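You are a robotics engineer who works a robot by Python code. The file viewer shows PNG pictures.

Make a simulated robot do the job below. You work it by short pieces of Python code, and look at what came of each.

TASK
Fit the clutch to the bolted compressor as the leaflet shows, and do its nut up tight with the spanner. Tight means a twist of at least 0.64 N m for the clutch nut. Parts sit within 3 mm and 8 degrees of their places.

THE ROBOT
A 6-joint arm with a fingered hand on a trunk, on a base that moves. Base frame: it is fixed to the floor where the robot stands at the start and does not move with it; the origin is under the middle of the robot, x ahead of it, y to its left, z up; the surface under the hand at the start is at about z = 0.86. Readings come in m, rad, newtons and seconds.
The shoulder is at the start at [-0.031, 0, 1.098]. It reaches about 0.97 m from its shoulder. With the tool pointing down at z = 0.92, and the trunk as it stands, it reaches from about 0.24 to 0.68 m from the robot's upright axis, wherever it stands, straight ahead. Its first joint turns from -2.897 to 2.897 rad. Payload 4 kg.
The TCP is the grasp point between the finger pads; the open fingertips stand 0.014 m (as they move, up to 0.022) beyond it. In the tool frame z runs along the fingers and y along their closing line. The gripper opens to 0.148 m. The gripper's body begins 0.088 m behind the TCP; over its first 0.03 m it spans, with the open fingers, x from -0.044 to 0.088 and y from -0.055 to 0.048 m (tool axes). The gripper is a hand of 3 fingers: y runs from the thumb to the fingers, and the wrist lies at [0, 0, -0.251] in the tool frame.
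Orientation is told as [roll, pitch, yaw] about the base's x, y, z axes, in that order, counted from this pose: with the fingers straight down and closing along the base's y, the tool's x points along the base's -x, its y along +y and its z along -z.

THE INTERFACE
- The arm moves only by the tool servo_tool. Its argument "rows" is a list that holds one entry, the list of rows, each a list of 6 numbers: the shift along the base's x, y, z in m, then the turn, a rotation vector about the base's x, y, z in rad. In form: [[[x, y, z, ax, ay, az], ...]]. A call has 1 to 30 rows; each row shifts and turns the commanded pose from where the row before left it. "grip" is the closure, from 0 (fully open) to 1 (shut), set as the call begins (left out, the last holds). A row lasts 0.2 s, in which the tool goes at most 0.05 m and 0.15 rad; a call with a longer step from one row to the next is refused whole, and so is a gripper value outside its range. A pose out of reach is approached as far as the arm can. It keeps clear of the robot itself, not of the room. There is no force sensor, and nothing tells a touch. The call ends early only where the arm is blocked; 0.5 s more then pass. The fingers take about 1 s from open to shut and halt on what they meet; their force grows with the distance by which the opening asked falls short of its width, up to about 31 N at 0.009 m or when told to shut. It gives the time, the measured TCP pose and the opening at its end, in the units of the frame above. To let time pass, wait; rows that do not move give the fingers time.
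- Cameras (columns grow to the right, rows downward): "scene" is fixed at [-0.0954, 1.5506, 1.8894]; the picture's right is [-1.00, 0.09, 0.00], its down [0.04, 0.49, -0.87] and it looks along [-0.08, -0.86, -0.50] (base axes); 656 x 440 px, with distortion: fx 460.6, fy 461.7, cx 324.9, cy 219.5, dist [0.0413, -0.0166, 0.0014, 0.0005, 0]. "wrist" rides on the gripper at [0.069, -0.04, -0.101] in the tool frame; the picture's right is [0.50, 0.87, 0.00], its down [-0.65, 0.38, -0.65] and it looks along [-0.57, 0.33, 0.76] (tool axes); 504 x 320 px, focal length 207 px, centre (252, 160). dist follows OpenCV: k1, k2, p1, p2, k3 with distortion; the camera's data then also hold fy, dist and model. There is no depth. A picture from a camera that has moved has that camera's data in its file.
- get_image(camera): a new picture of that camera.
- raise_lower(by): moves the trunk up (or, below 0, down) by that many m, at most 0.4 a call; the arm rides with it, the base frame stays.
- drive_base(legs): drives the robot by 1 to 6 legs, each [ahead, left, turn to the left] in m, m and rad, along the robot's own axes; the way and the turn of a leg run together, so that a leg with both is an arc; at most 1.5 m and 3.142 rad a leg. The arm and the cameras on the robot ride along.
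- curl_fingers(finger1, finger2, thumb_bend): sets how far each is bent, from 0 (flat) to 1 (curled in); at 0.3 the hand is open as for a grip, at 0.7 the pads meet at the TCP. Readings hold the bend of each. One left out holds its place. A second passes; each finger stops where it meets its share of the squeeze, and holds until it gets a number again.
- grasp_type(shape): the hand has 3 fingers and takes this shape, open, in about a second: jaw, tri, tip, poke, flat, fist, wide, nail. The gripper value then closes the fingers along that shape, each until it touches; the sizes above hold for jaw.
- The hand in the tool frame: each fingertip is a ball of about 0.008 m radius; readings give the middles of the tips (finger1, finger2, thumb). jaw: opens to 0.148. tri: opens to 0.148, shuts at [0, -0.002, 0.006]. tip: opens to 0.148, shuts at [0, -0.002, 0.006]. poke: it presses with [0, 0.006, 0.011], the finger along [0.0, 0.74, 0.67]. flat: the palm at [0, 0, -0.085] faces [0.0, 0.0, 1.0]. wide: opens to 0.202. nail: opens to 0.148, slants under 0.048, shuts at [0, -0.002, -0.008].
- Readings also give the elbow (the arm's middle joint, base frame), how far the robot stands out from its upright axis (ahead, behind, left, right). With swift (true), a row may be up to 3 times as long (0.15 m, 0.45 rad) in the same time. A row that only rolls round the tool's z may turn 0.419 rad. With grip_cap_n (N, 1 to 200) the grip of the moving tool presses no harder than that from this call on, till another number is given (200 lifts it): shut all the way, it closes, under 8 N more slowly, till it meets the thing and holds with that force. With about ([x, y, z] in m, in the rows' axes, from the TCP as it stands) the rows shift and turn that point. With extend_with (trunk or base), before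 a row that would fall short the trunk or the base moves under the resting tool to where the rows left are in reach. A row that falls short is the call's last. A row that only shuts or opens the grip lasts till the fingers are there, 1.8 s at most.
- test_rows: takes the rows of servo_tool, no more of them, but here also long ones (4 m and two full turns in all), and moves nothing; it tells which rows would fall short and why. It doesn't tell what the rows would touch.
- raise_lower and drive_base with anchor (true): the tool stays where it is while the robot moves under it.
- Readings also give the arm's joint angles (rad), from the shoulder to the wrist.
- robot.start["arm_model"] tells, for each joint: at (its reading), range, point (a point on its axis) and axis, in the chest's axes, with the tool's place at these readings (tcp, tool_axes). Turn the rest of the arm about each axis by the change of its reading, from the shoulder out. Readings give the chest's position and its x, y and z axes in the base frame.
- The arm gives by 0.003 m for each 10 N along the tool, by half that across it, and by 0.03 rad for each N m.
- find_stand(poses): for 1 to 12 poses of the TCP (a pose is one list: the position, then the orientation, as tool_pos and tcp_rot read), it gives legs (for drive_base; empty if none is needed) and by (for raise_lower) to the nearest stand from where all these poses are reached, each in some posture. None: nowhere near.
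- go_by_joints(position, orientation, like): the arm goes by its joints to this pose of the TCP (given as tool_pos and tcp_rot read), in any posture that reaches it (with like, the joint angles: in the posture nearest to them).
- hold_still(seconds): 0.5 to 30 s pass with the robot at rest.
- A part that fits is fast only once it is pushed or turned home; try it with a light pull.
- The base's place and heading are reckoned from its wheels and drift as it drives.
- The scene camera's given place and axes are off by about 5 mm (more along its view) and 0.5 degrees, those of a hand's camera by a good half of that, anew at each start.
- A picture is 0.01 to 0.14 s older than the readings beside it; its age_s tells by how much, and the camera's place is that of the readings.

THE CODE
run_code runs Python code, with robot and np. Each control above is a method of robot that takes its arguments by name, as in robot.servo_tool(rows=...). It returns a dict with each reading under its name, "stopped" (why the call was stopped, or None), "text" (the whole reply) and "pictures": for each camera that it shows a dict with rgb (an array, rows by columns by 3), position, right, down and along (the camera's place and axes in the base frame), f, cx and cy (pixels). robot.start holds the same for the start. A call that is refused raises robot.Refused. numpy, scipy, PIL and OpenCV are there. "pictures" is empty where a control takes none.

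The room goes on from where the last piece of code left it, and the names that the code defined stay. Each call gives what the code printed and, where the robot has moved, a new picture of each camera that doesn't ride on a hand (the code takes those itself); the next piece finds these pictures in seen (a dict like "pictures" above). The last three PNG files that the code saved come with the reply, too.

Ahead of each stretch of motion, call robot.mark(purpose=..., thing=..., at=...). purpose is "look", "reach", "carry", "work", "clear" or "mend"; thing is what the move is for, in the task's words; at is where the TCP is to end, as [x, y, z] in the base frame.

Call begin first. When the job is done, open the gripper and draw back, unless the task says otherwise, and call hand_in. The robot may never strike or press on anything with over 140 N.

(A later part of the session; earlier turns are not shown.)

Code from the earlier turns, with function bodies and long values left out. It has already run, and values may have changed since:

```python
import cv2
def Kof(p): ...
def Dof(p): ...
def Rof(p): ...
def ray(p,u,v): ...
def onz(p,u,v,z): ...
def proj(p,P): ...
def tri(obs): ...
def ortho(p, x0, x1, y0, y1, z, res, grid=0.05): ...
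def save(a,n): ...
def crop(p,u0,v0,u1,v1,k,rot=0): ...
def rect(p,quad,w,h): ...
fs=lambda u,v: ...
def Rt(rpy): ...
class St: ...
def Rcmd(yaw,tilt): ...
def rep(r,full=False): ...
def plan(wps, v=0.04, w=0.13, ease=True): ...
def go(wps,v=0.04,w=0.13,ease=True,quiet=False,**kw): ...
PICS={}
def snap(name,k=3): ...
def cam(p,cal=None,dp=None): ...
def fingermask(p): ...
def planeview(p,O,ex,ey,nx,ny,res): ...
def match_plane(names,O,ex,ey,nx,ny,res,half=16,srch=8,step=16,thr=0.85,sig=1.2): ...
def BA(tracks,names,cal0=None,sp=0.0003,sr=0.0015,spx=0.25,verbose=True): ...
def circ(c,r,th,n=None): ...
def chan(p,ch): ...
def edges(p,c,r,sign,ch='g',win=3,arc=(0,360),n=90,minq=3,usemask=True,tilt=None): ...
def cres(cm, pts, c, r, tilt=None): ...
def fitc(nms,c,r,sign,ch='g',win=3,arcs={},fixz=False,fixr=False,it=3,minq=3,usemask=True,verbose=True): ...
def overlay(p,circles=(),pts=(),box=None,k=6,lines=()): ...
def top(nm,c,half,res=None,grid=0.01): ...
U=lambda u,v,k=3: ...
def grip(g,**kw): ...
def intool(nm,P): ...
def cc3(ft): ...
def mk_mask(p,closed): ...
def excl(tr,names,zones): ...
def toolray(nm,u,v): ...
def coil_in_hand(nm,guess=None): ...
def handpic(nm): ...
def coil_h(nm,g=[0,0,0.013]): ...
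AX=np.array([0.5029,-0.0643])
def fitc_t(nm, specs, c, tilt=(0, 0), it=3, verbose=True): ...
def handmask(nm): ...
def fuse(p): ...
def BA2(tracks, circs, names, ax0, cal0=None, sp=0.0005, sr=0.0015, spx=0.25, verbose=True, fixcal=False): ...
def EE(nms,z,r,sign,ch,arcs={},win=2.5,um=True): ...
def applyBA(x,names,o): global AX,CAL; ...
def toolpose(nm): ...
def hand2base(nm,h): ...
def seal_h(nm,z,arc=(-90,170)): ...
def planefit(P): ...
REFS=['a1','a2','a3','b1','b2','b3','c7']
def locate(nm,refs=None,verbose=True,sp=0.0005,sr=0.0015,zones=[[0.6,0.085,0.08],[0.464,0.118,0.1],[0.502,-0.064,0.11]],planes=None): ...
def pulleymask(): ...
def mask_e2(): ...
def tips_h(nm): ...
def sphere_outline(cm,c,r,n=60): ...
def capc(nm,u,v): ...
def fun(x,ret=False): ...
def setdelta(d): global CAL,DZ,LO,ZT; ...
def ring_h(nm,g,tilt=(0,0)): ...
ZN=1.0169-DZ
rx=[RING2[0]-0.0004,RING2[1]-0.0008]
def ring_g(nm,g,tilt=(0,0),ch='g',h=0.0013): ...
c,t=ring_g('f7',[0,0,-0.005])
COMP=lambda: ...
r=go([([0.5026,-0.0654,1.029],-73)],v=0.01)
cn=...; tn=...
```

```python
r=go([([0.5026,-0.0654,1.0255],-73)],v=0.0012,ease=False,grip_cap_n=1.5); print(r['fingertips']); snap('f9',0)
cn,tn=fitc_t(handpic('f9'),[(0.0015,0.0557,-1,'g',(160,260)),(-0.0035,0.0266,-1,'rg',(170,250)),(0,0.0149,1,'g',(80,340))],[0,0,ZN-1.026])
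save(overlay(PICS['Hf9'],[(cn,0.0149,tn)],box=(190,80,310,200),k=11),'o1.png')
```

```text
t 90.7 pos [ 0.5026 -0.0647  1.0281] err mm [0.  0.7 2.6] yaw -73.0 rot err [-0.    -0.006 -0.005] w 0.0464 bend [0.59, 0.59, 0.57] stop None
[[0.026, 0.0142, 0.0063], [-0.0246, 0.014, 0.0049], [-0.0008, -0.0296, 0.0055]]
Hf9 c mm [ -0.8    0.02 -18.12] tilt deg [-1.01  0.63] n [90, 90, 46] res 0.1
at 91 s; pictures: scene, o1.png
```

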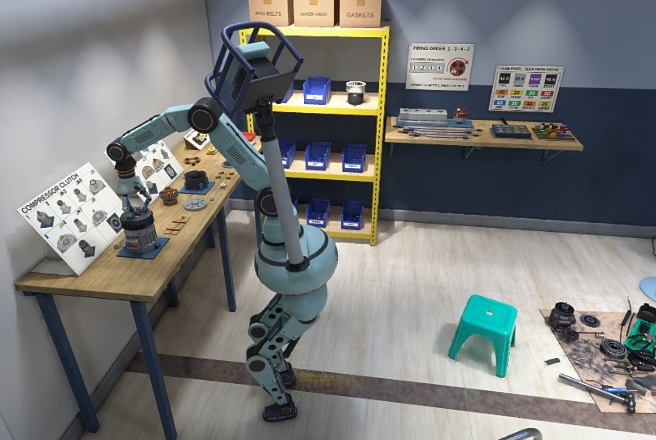

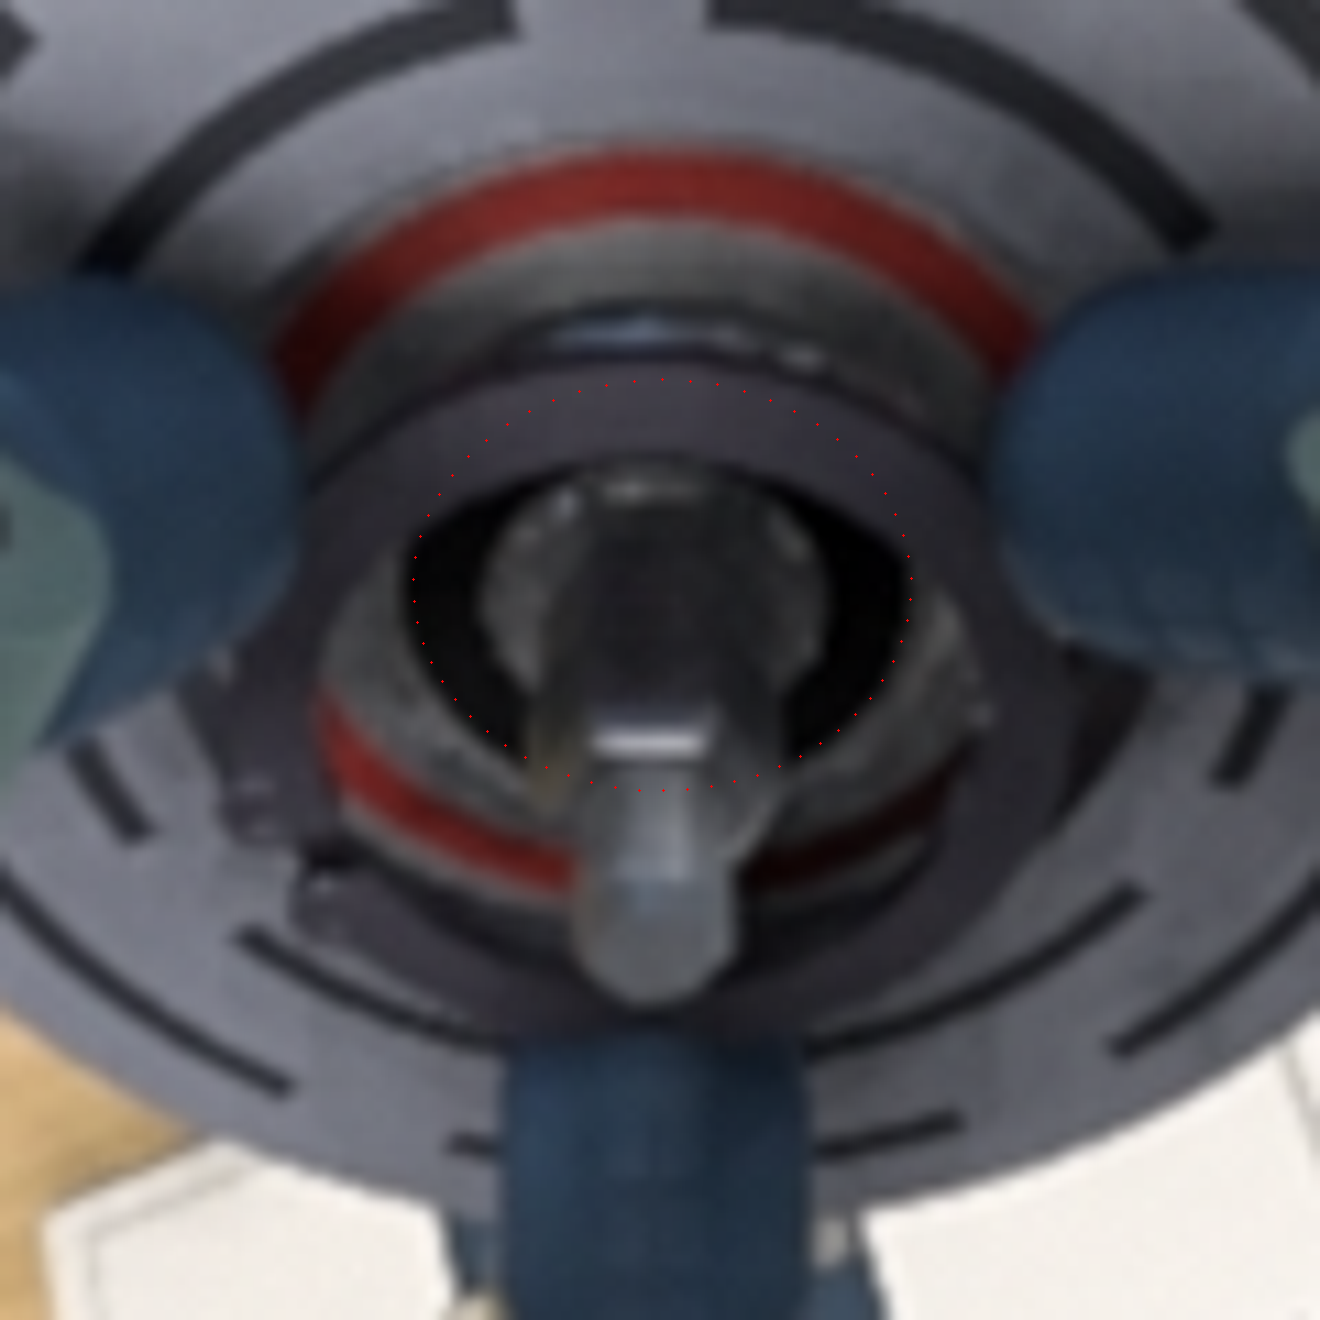

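```python
r=go([([0.5026,-0.0654,1.0295],-73)],v=0.002,ease=False)
r=grip(0.62); snap('f10')
save(crop(PICS['f10'],190,80,310,200,11),'o1.png')
```

```text
t 91.2 pos [ 0.5024 -0.0646  1.0284] err mm [-0.2  0.8 -1.1] yaw -73.0 rot err [ 0.    -0.001 -0.004] w 0.046 bend [0.59, 0.59, 0.57] stop None
t 92.5 pos [ 0.5021 -0.0647  1.0285] err mm [-0.5  0.7 -1. ] yaw -73.0 rot err [ 0.003 -0.002 -0.004] w 0.0568 bend [0.56, 0.56, 0.54] stop None
[[0.0309, 0.0181, 0.0047], [-0.0299, 0.0175, 0.0046], [0.0, -0.0361, 0.0049]]
at 93 s; pictures: scene, f10.png, o1.png
```

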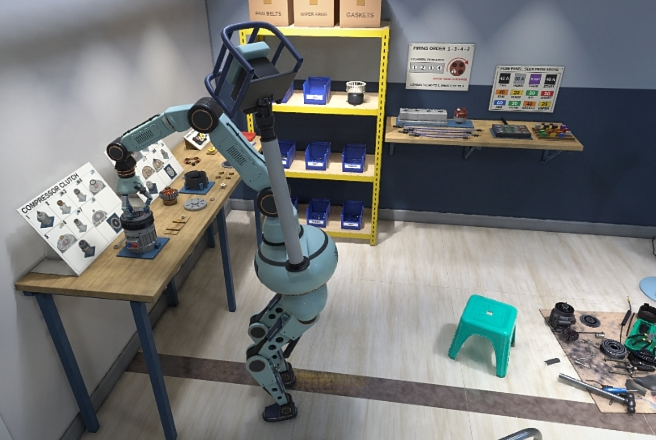

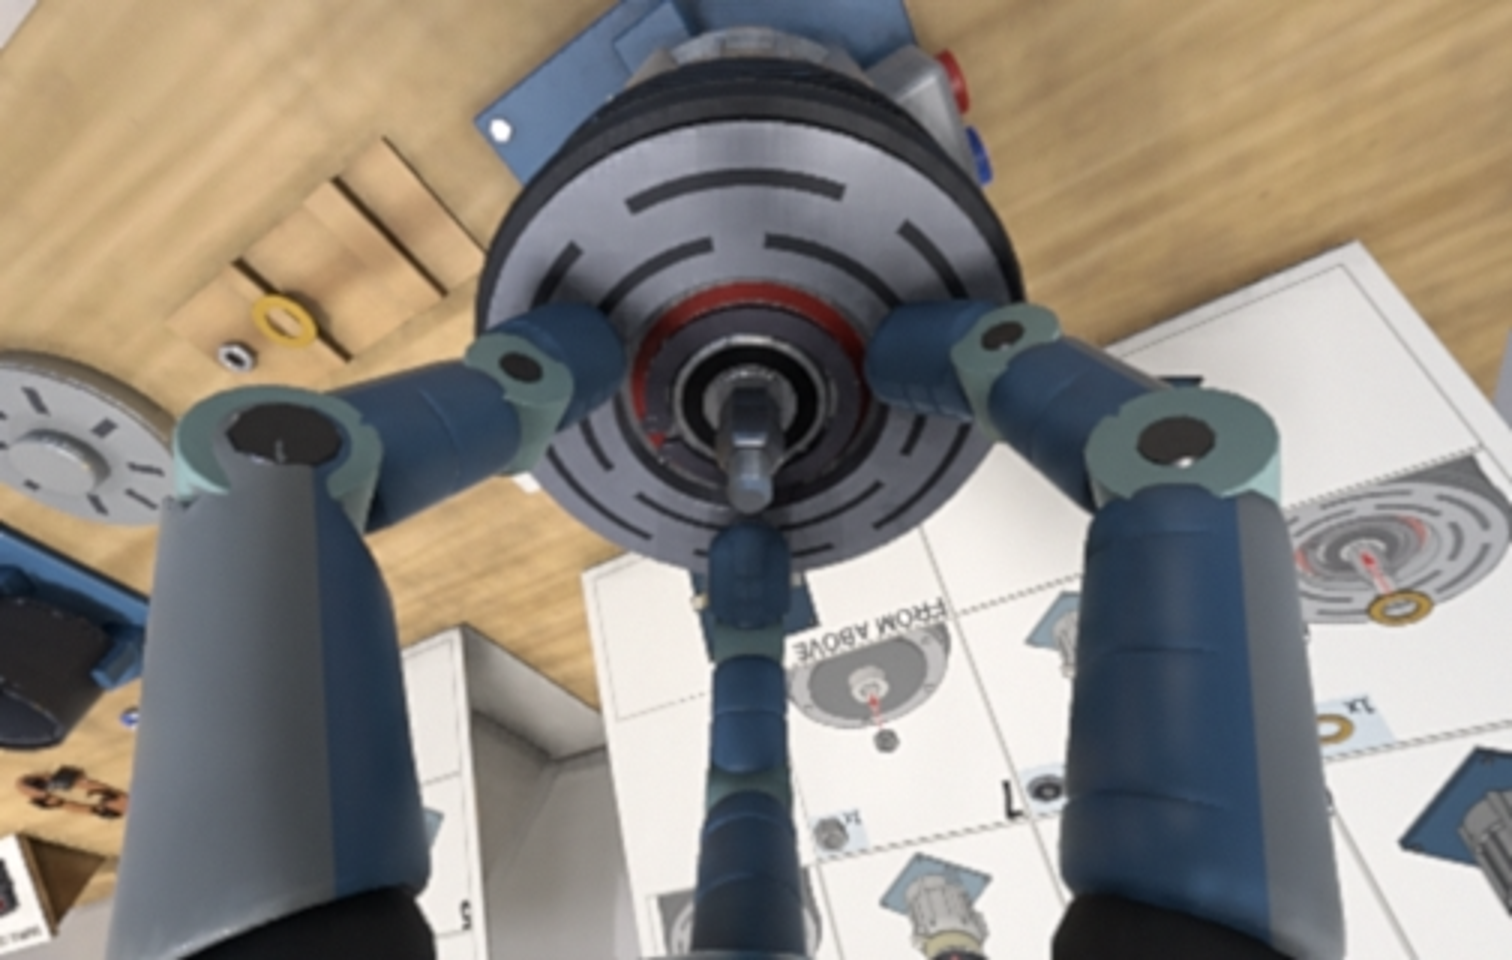

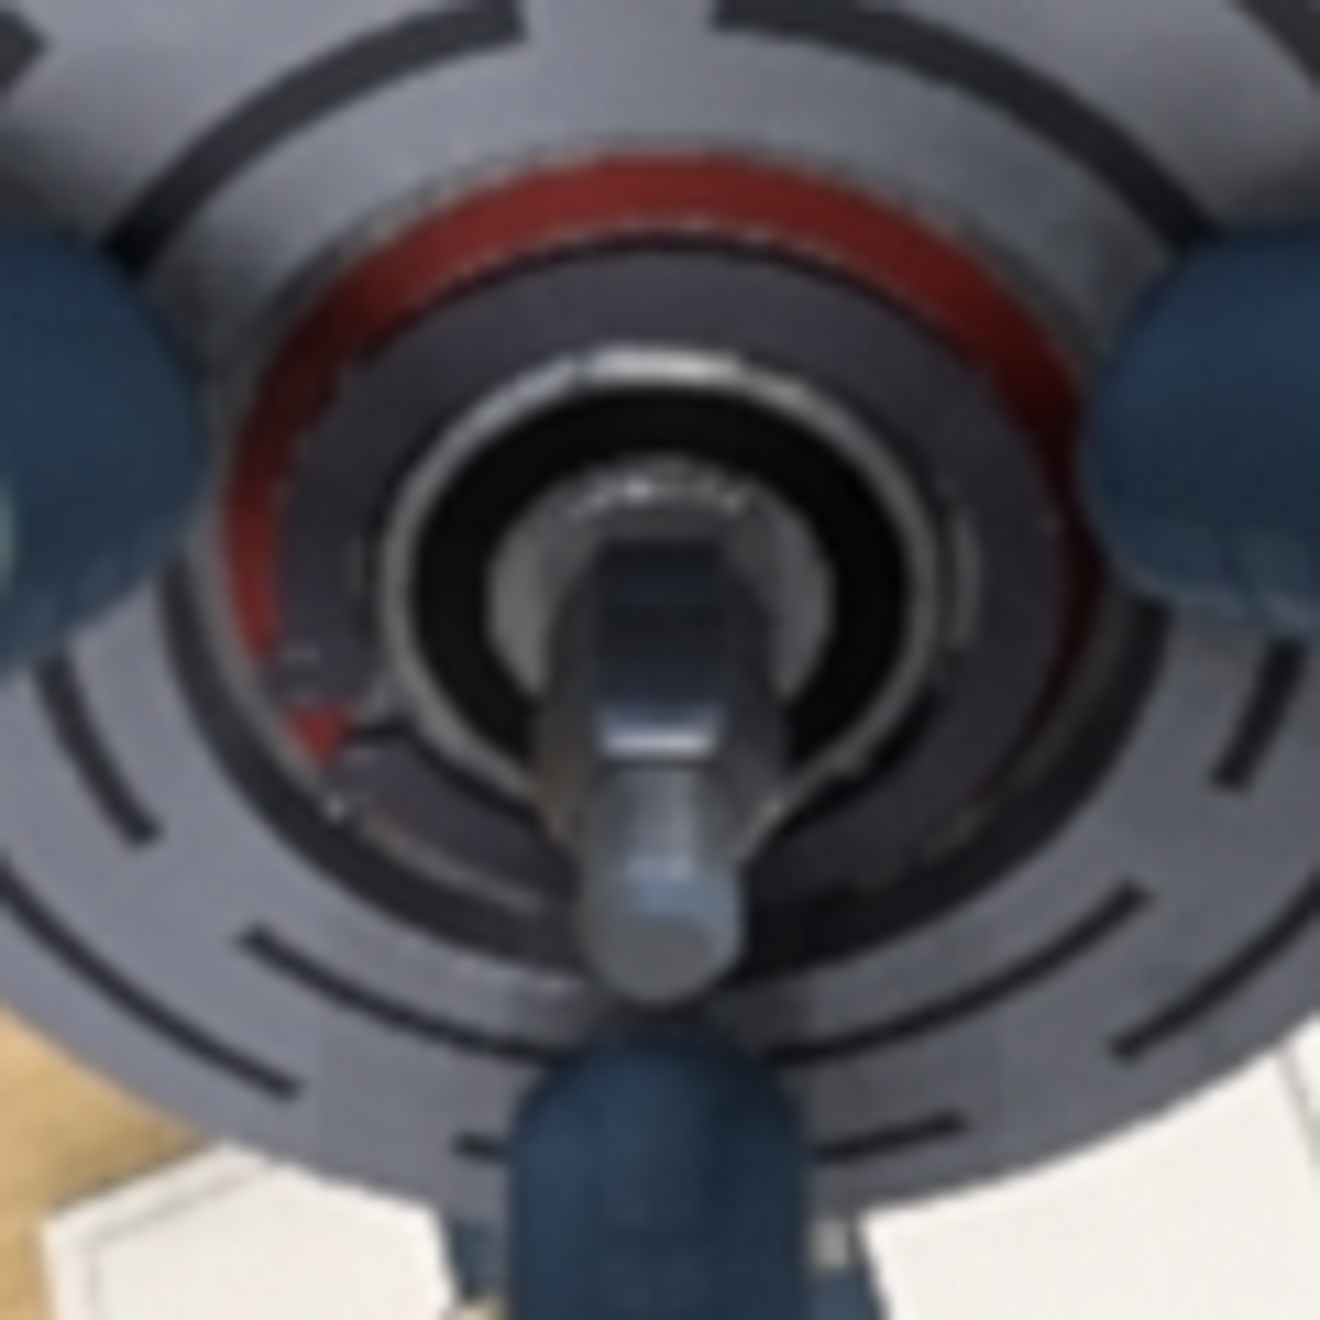

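```python
def nose_h(nm,z,**k): return fitc_t(handpic(nm),[(0.0015,0.0557,-1,'g',(160,260)),(-0.0035,0.0266,-1,'rg',(170,250)),(0,0.0149,1,'g',(70,350))],[0,0,z],**k)
cn,tn=nose_h('f10',-0.018)
robot.mark(purpose='work',thing='snap ring',at=[0.5022,-0.0644,1.025])
r=go([([0.5023,-0.0650,1.034],-73)],v=0.003,ease=False)
r=grip(0.812,grip_cap_n=200); snap('f11',0); nose_h('f11',-0.023)
r=go([([0.5023,-0.0650,1.0265],-73)],v=0.003,ease=False); snap('f12',0); nose_h('f12',-0.016)
r=go([([0.5023,-0.0650,1.019],-73)],v=0.002,ease=False); print(r['fingertips']); snap('f13'); nose_h('f13',-0.015)
save(crop(PICS['f13'],190,80,310,200,11),'o1.png')
```

```text
Hf10 c mm [ -0.48   0.43 -18.46] tilt deg [-1.25 -0.16] n [90, 90, 90] res 0.1
t 93.4 pos [ 0.5023 -0.064   1.0323] err mm [ 0.   1.  -1.7] yaw -73.0 rot err [ 0.003 -0.002 -0.004] w 0.0563 bend [0.55, 0.55, 0.54] stop None
t 94.5 pos [ 0.5032 -0.065   1.0338] err mm [ 0.9  0.  -0.2] yaw -73.0 rot err [ 0.003 -0.002 -0.004] w 0.0257 bend [0.71, 0.71, 0.64] stop None
[[0.0087, 0.0045, 0.0012], [-0.0093, 0.0047, 0.0008], [0.0006, -0.0132, 0.0015]]
Hf11 c mm [ -0.48  -0.5  -23.53] tilt deg [-0.95  0.86] n [90, 90, 46] res 0.1
t 95.6 pos [ 0.5026 -0.0651  1.0279] err mm [ 0.3 -0.1  1.4] yaw -73.0 rot err [ 0.003 -0.002 -0.005] w 0.0286 bend [0.62, 0.62, 0.62] stop None
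Hf12 c mm [  0.03   0.46 -16.74] tilt deg [-0.84  0.43] n [90, 90, 74] res 0.1
t 96.8 pos [ 0.5025 -0.0649  1.0262] err mm [0.2 0.1 7.2] yaw -73.0 rot err [ 0.003 -0.013 -0.006] w 0.0287 bend [0.62, 0.63, 0.63] stop None
[[0.0198, 0.0114, 0.0047], [-0.0191, 0.0101, 0.0064], [-0.0001, -0.0226, 0.0062]]
Hf13 c mm [ -0.76  -0.05 -16.15] tilt deg [-1.    0.83] n [90, 90, 77] res 0.1
at 97 s; pictures: scene, f13.png, o1.png
```

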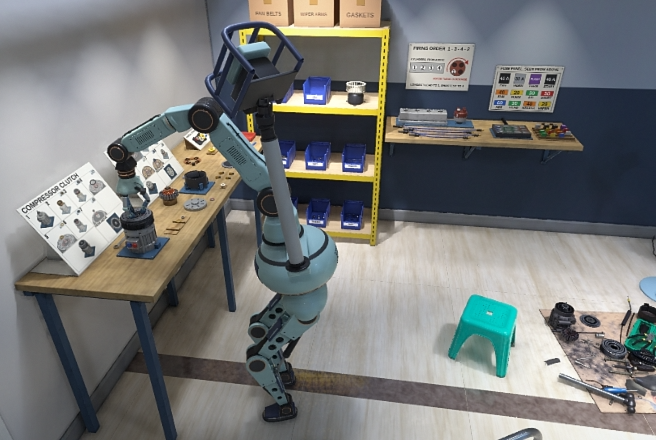

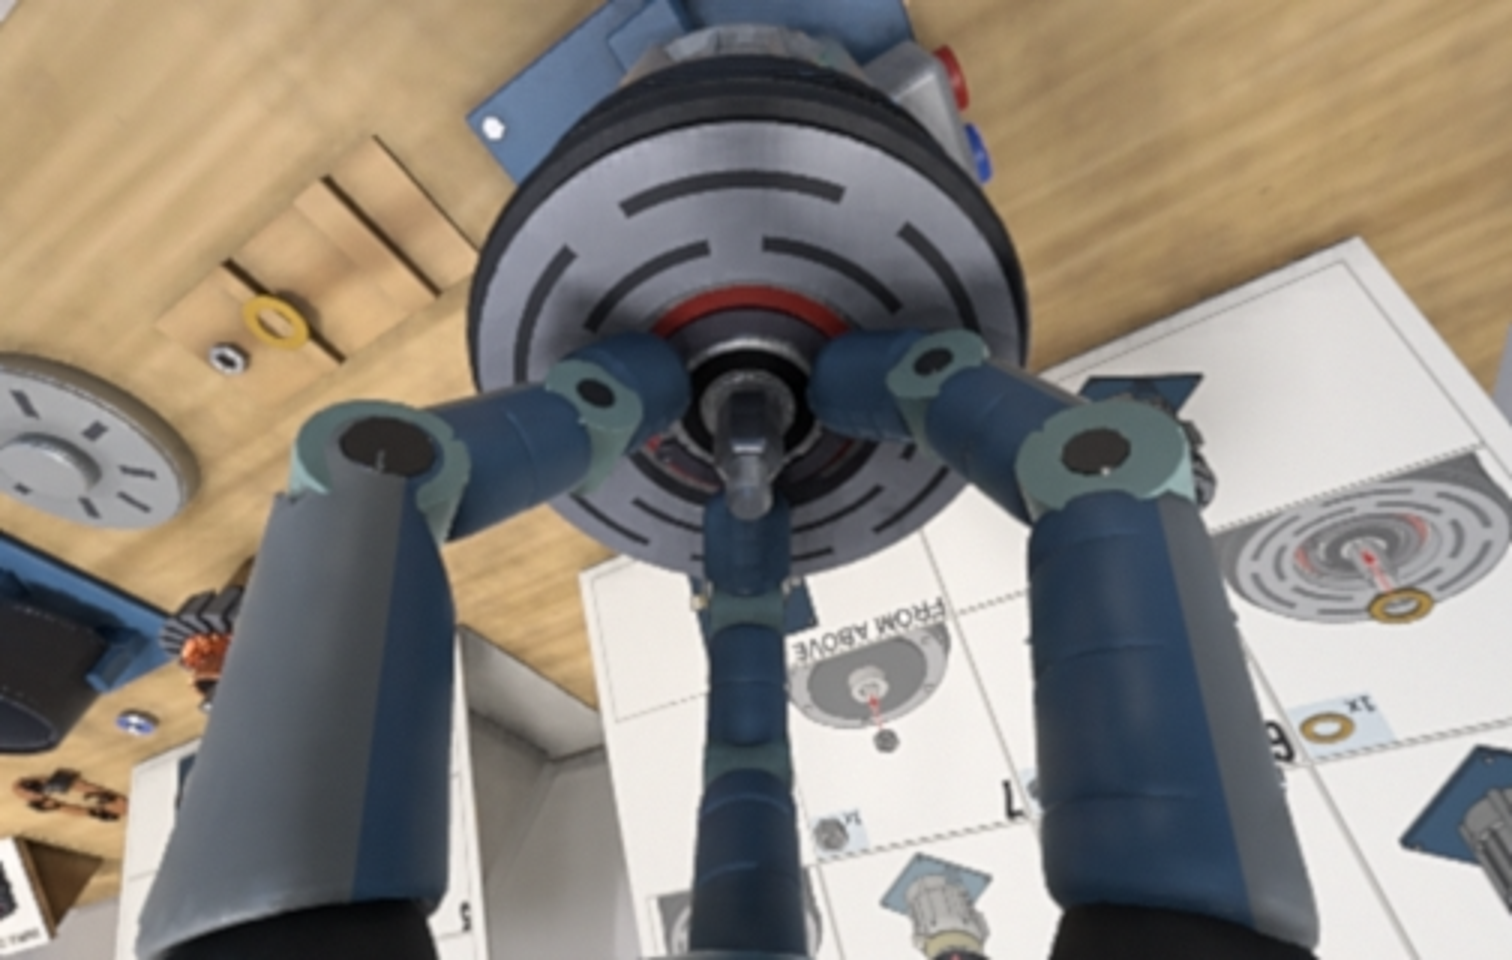

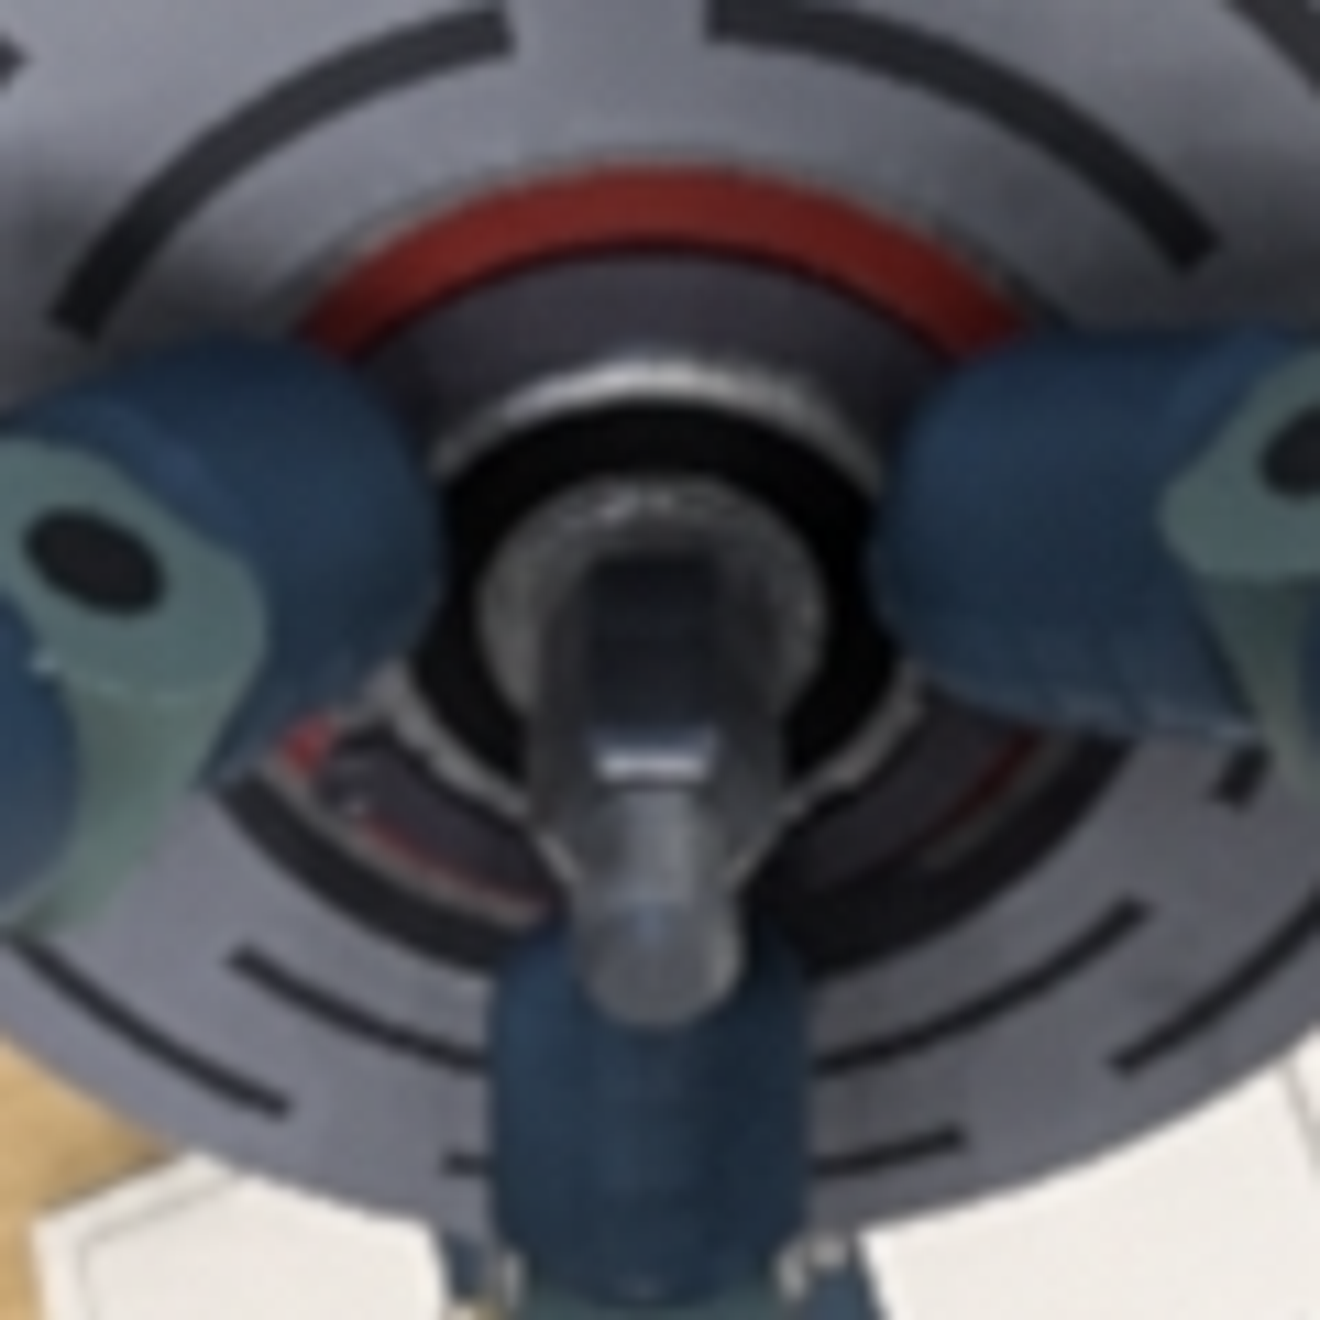

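```python
robot.mark(purpose='clear',thing='snap ring',at=[0.5023,-0.065,1.068])
r=go([([0.5023,-0.0650,1.03],-73),([0.5023,-0.0650,1.068],-73)],v=0.015); snap('g0')
cn,tn=nose_h('g0',-0.056)
ims=[]
for nm in('f10','g0'):
    cn,tn=nose_h(nm,-0.018 if nm=='f10' else -0.056,verbose=False); fuse(PICS[nm])
    uv=proj(cam(PICS['H'+nm]),cn)[0]
    a=fitc(['H'+nm],cn+[0,0,-0.001],0.0235,1,'rg',win=3,fixr=True,usemask=False,arcs={'H'+nm:(-50,270)}); print(nm,'ring - nose mm',(a[0]-cn)*1000)
    ims.append(overlay(PICS['H'+nm],[(cn+[0,0,-0.0012],0.0235,tn)],box=(int(uv[0])-45,int(uv[1])-40,int(uv[0])+45,int(uv[1])+40),k=9))
save(np.hstack(ims),'o1.png')
```

```text
t 98.1 pos [ 0.5023 -0.063   1.067 ] err mm [ 0.  2. -1.] yaw -73.0 rot err [ 0.001 -0.002 -0.004] w 0.0286 bend [0.63, 0.63, 0.62] stop None
Hg0 c mm [  0.22  -0.03 -55.78] tilt deg [-2.42 -0.78] n [90, 90, 90] res 0.1
c [-0.0003  0.0005 -0.0202] r 0.0235 {'Hf10': (52, 0.31)}
f10 ring - nose mm [ 0.1777  0.0293 -1.7723]
c [ 0.0006  0.0001 -0.0578] r 0.0235 {'Hg0': (67, 0.1)}
g0 ring - nose mm [ 0.388   0.0866 -1.9892]
at 98 s; pictures: scene, g0.png, o1.png
```

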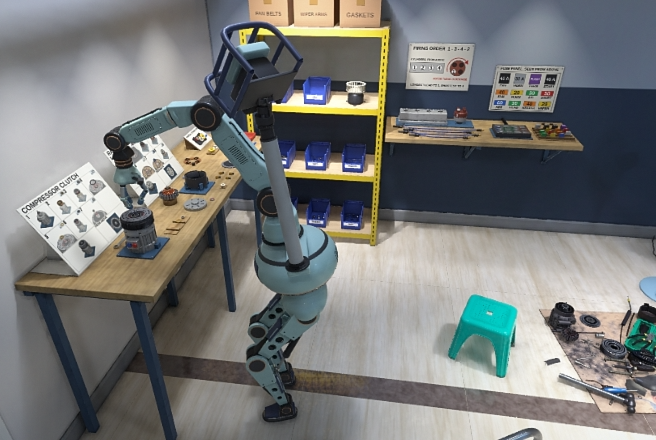

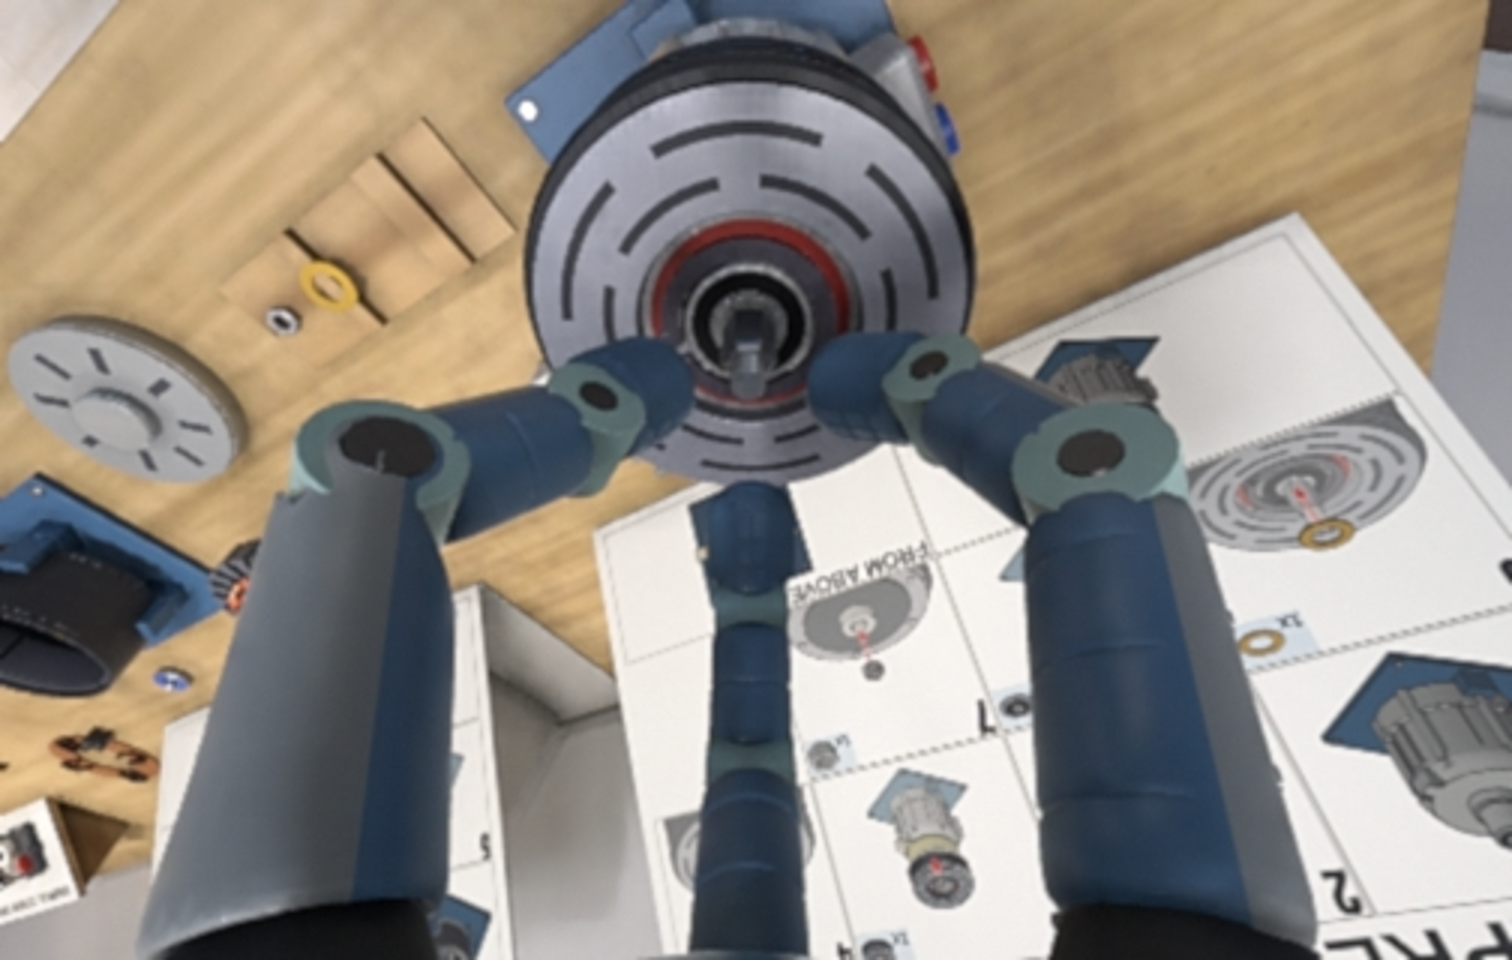

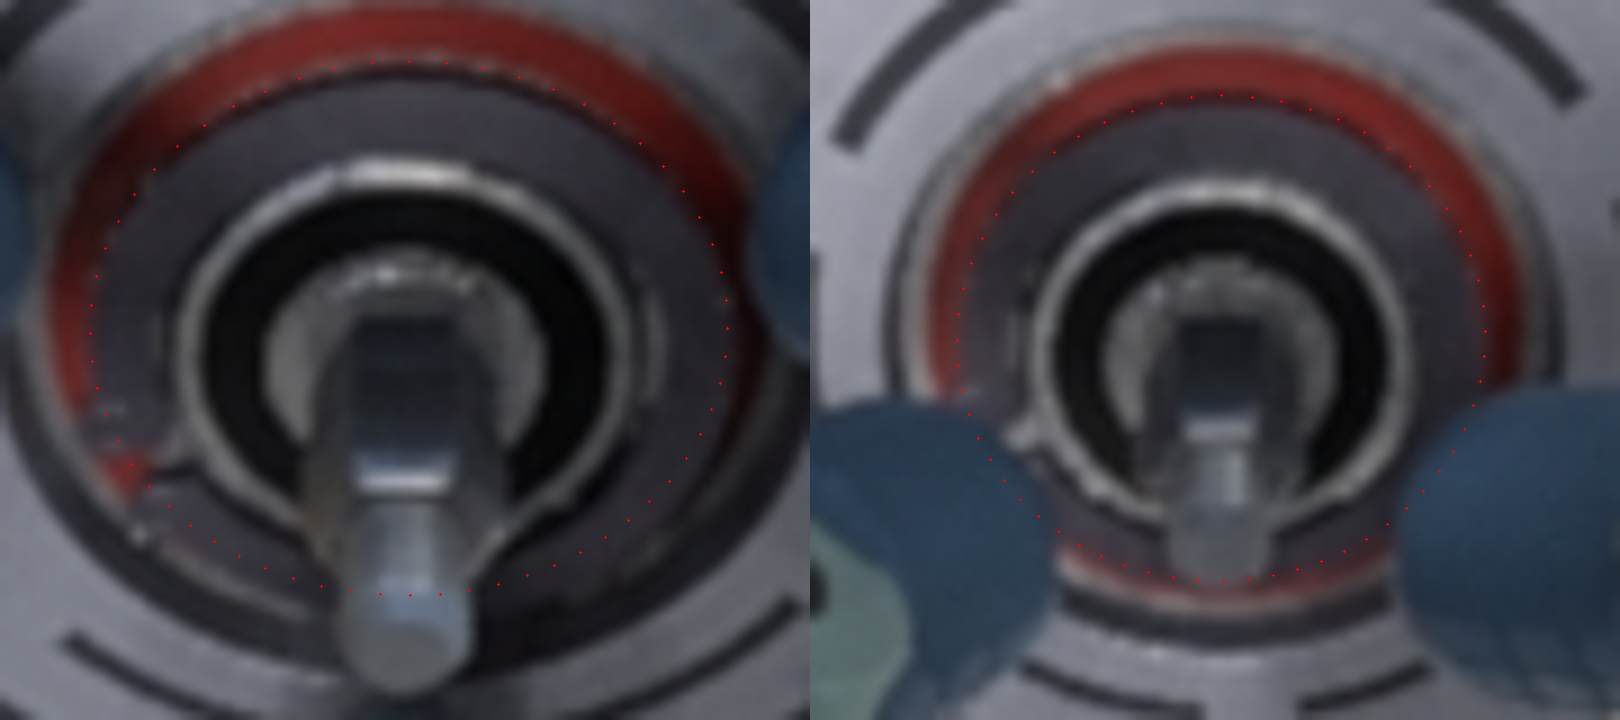

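```python
bu=np.array([np.cos(np.radians(-12.9)),np.sin(np.radians(-12.9))]); bv=np.array([-bu[1],bu[0]])
SH=np.array([0.3987,-0.2490,0.8783-DZ]); sx=SH[:2]-0.003*bv+[-0.0004,-0.0009]
robot.mark(purpose='reach',thing='shim',at=[*sx,0.878])
r=go([([0.445,-0.165,1.064],-73),([0.41,-0.23,1.01],-73),([*sx,0.95],-73),([*sx,0.897],-73)],grip=0.72); print(r['fingertips']); snap('g1')
def mask_small():
    m=np.zeros((320,504),np.uint8)
    cv2.fillPoly(m,[np.array([[40,320],[70,135],[165,110],[200,98],[228,110],[228,140],[140,182],[150,320]]),np.array([[226,320],[232,160],[268,160],[272,320]]),np.array([[345,320],[345,172],[305,146],[268,140],[270,103],[345,100],[412,135],[450,320]])],1); return m>0
PICS['g1']['mask']=mask_small()
REFS=REFS+['e1','e2']
locate('g1')
a=fitc(['g1','e1','e2','f3','a1'],SH,0.0126,-1,'yb',win=2,usemask=False); b=fitc(['g1','e1','e2','f3','a1'],SH,0.0067,1,'yb',win=2,usemask=False)
a=fitc(['g1'],SH,0.0126,-1,'yb',win=3,usemask=False,fixz=True)
def bench_view(nm,c,half=0.03,res=0.0001,tick=0.002):
    s=np.arange(-half,half,res); Vv,Uu=np.meshgrid(-s,-s); P=np.c_[c[:2]+Uu.ravel()[:,None]*bu+Vv.ravel()[:,None]*bv,np.full(Uu.size,c[2])]
    uv=proj(cam(PICS[nm]),P).astype(np.float32).reshape(*Uu.shape,2); o=np.ascontiguousarray(cv2.remap(PICS[nm]['rgb'],uv[...,0],uv[...,1],cv2.INTER_CUBIC))
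    n=len(s)
    for i in range(-int(half/tick),int(half/tick)+1):
        for j in range(-int(half/tick),int(half/tick)+1):
            if i%5==0 or j%5==0: cv2.circle(o,(int(round(n/2+i*tick/res)),int(round(n/2+j*tick/res))),1,(255,0,0) if i and j else (0,0,255),-1)
    return o
save(np.hstack([bench_view('g1',SH-[0,0,0.0007]),bench_view('e1',SH-[0,0,0.0007]),bench_view('a1',SH-[0,0,0.0007])]),'o1.png')
```

```text
t 100.5 pos [ 0.3986 -0.2527  0.8954] err mm [ 1.   0.1 -1.6] yaw -73.0 rot err [ 0.002 -0.001 -0.004] w 0.0428 bend [0.59, 0.59, 0.58] stop None
[[0.0245, 0.0149, 0.0067], [-0.0247, 0.0149, 0.0058], [-0.0004, -0.0284, 0.0055]]
g1 n 41 med 0.09 dp [-0.27 -0.27 -0.56  0.47  0.35 -0.45] sd [0.2  0.19 0.21 1.16 1.04 1.06] TCP [ 0.3981 -0.2521  0.8951] -cmd [ 0.44  0.75 -1.92]
c [ 0.3987 -0.2492  0.8719] r 0.0126 {'g1': (90, 0.2), 'e1': (90, 0.1), 'e2': (73, 0.1), 'f3': (45, 1.02), 'a1': (90, 0.2)}
c [ 0.3988 -0.2492  0.872 ] r 0.0069 {'g1': (90, 0.2), 'e1': (90, 0.1), 'e2': (90, 0.3), 'f3': (37, 1.0), 'a1': (90, 0.3)}
c [ 0.3985 -0.2488  0.8725] r 0.0125 {'g1': (90, 0.19)}
at 101 s; pictures: scene, g1.png, o1.png
```

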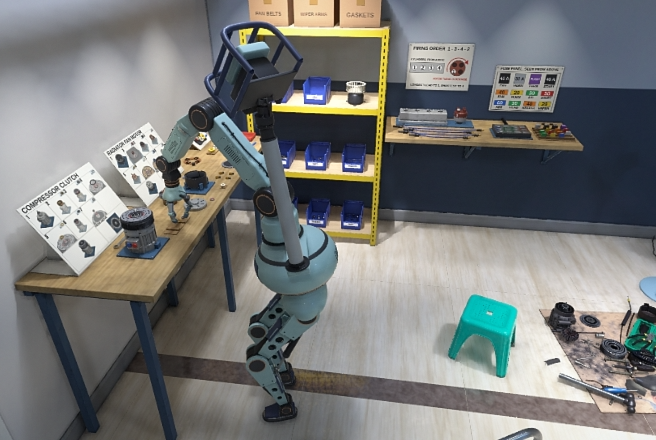

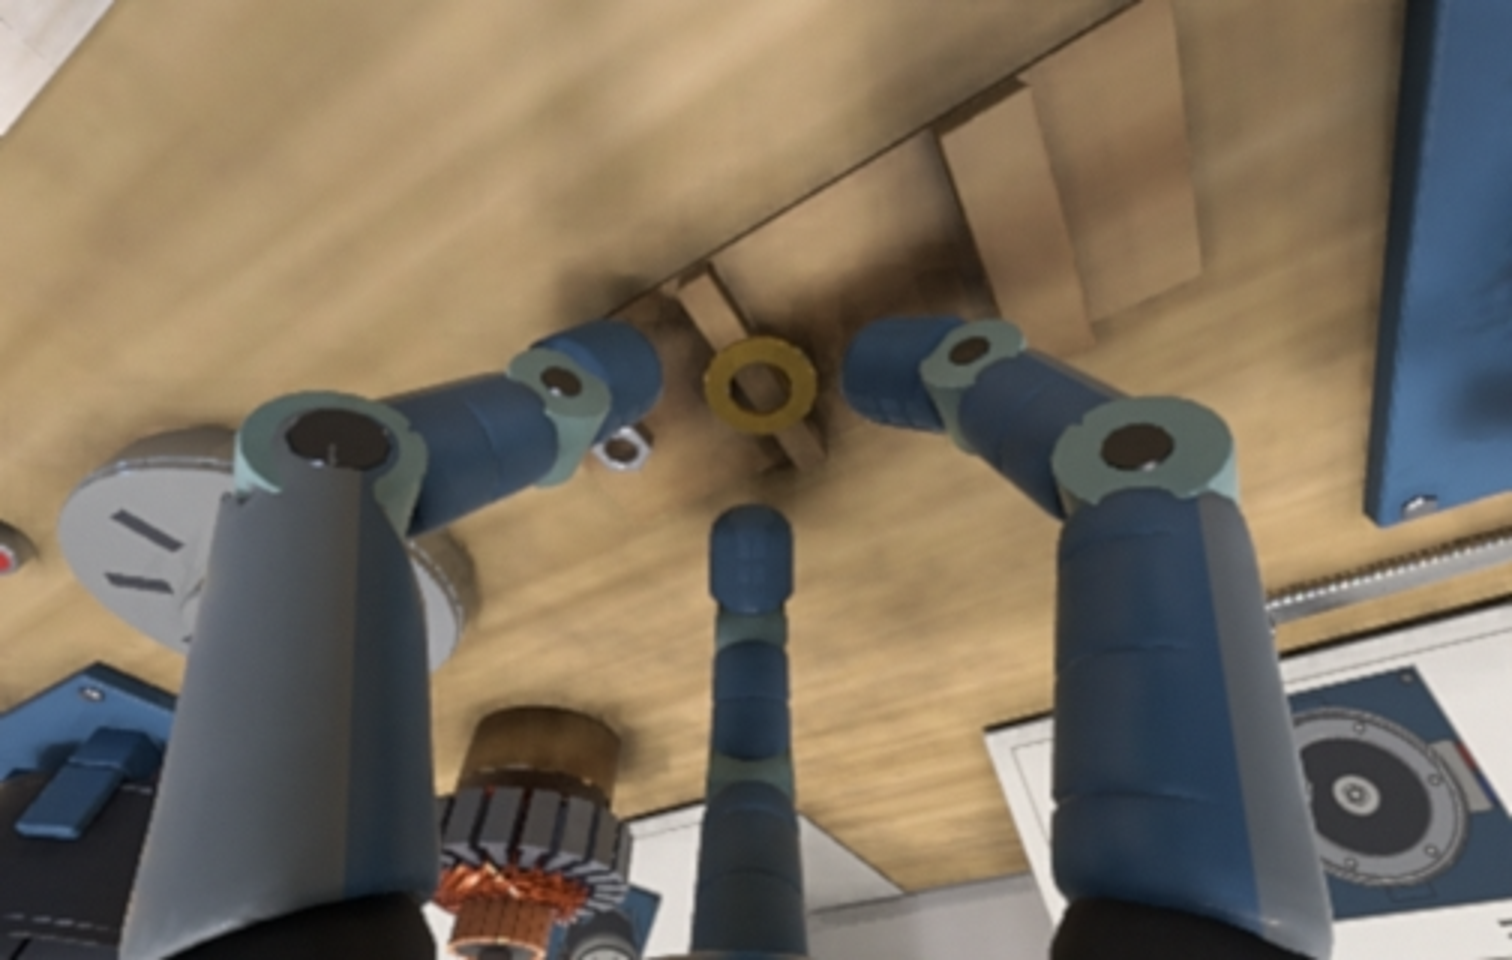

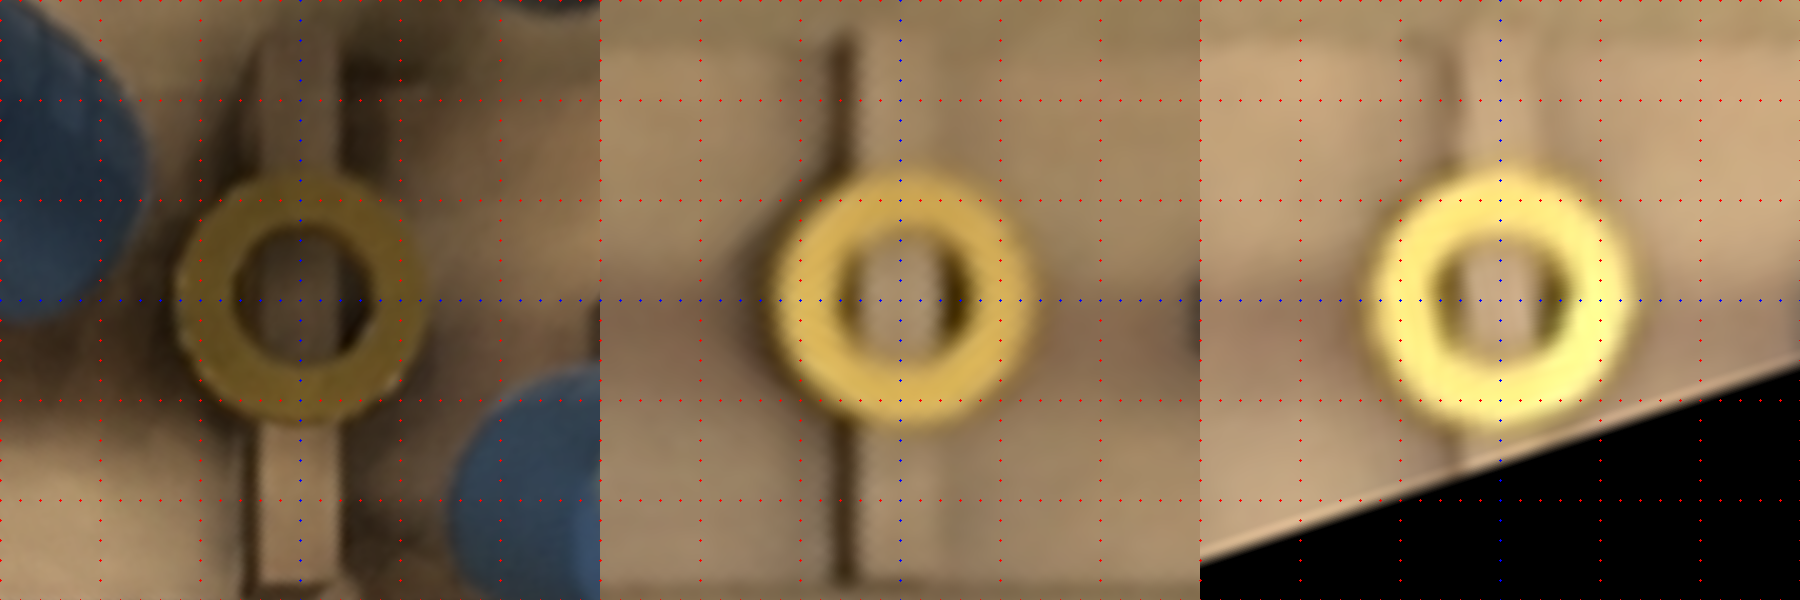

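```python
sx=sx+0.0005*bv
r=go([([*sx,0.8798],-73)],v=0.006,ease=False); print(r['fingertips']); snap('g2'); PICS['g2']['mask']=mask_small()
def shim_h(nm,g,tilt=(0,0),**k): return fitc_t(handpic(nm),[(0,0.0126,-1,'yb'),(0,0.0068,1,'yb')],g,tilt,**k)
c,t=shim_h('g2',[-0.002,0.001,-0.006]); 
T,Rw=locate('g2'); print('u,v,z mm',(T[:2]-SH[:2])@bu*1000,(T[:2]-SH[:2])@bv*1000,T[2])
```

```text
t 101.5 pos [ 0.3991 -0.2516  0.8791] err mm [ 1.4  0.7 -0.7] yaw -73.0 rot err [ 0.001 -0.002 -0.004] w 0.0428 bend [0.59, 0.59, 0.58] stop None
[[0.0245, 0.0149, 0.0067], [-0.0252, 0.014, 0.0049], [0.0003, -0.0283, 0.0062]]
Hg2 c mm [-1.78  0.93 -6.93] tilt deg [ 1.01 -0.96] n [90, 90] res 0.2
g2 n 42 med 0.15 dp [ 0.03 -0.01 -0.2   1.09 -0.7  -0.4 ] sd [0.19 0.19 0.2  1.11 0.98 1.04] TCP [ 0.3986 -0.2515  0.8784] -cmd [ 0.85  0.8  -1.39]
u,v,z mm 0.4646082294610612 -2.4989784587985757 0.8784147022867405
at 102 s; pictures: scene, g2.png
```

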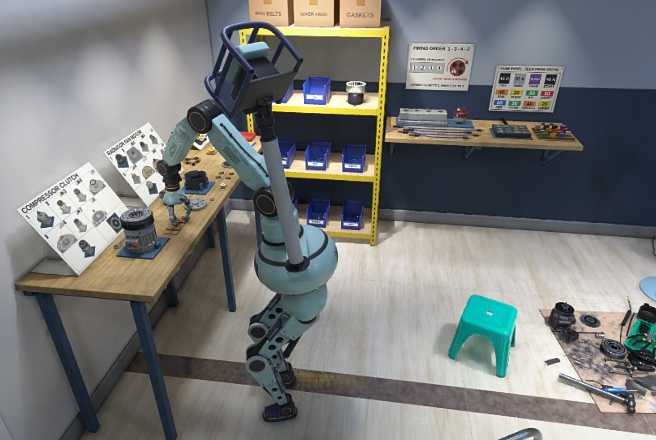

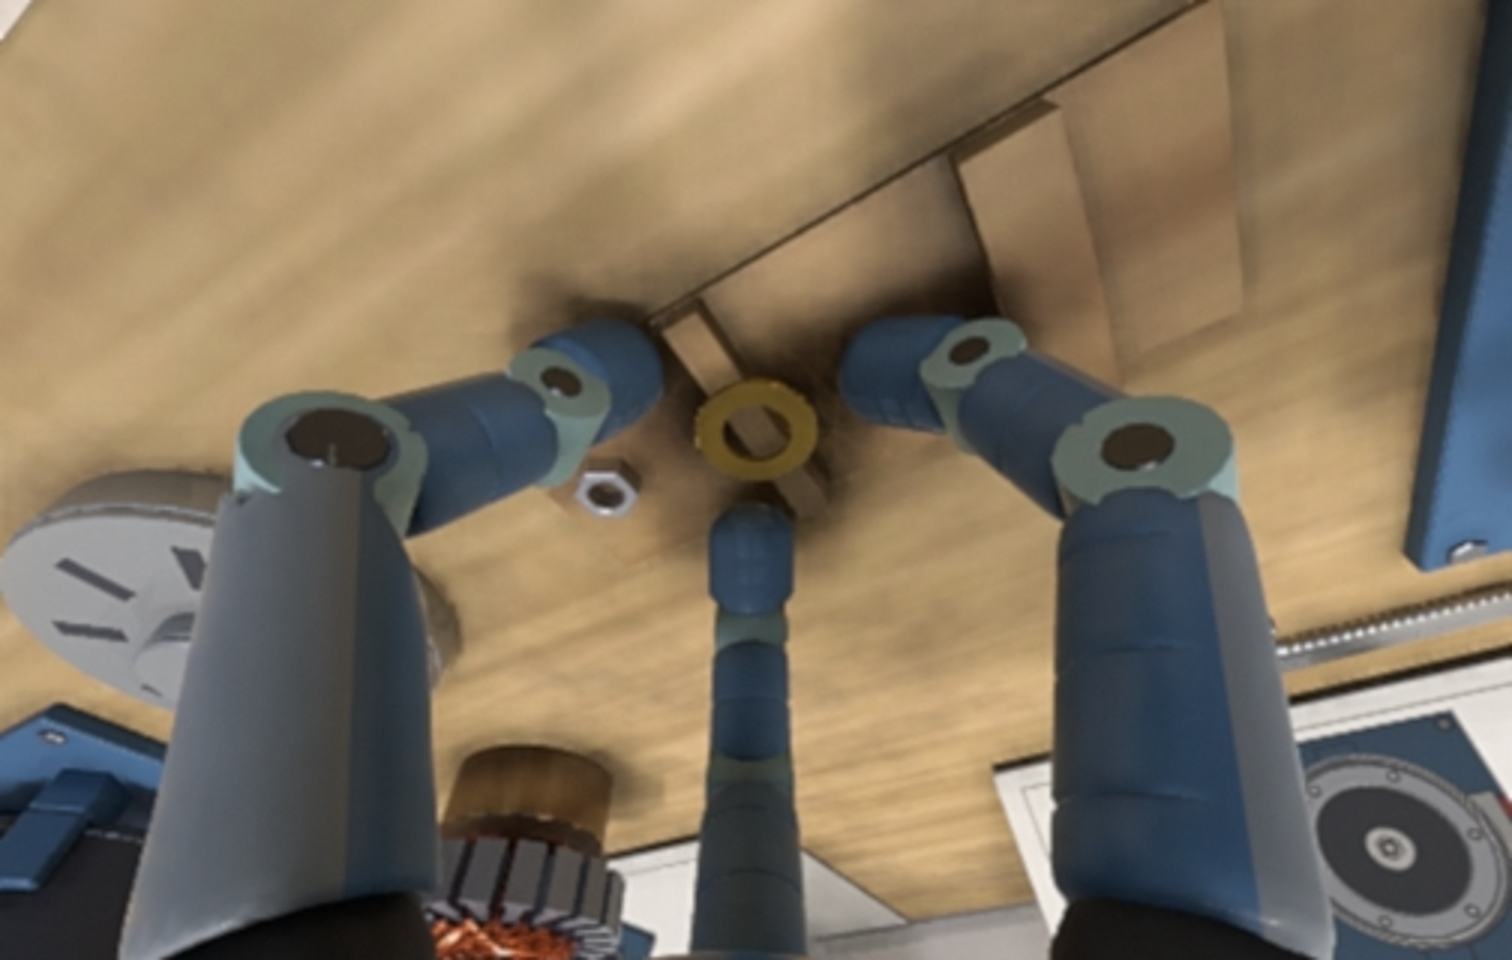

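```python
r=grip(1.0,grip_cap_n=4); snap('g3',0); c,t=shim_h('g3',[0,0,-0.0065])
save(crop(PICS['g3'],190,90,310,200,11),'o1.png')
```

```text
t 102.2 pos [ 0.399  -0.2519  0.8791] err mm [ 1.3  0.4 -0.7] yaw -73.0 rot err [ 0.001 -0.002 -0.004] w 0.0313 bend [0.62, 0.62, 0.62] stop None
[[0.0201, 0.0118, 0.0057], [-0.0202, 0.0118, 0.0064], [-0.0005, -0.022, 0.0059]]
Hg3 c mm [-3.13  0.62 -5.33] tilt deg [ 1.1  -0.07] n [90, 90] res 0.22
at 102 s; pictures: scene, o1.png
```

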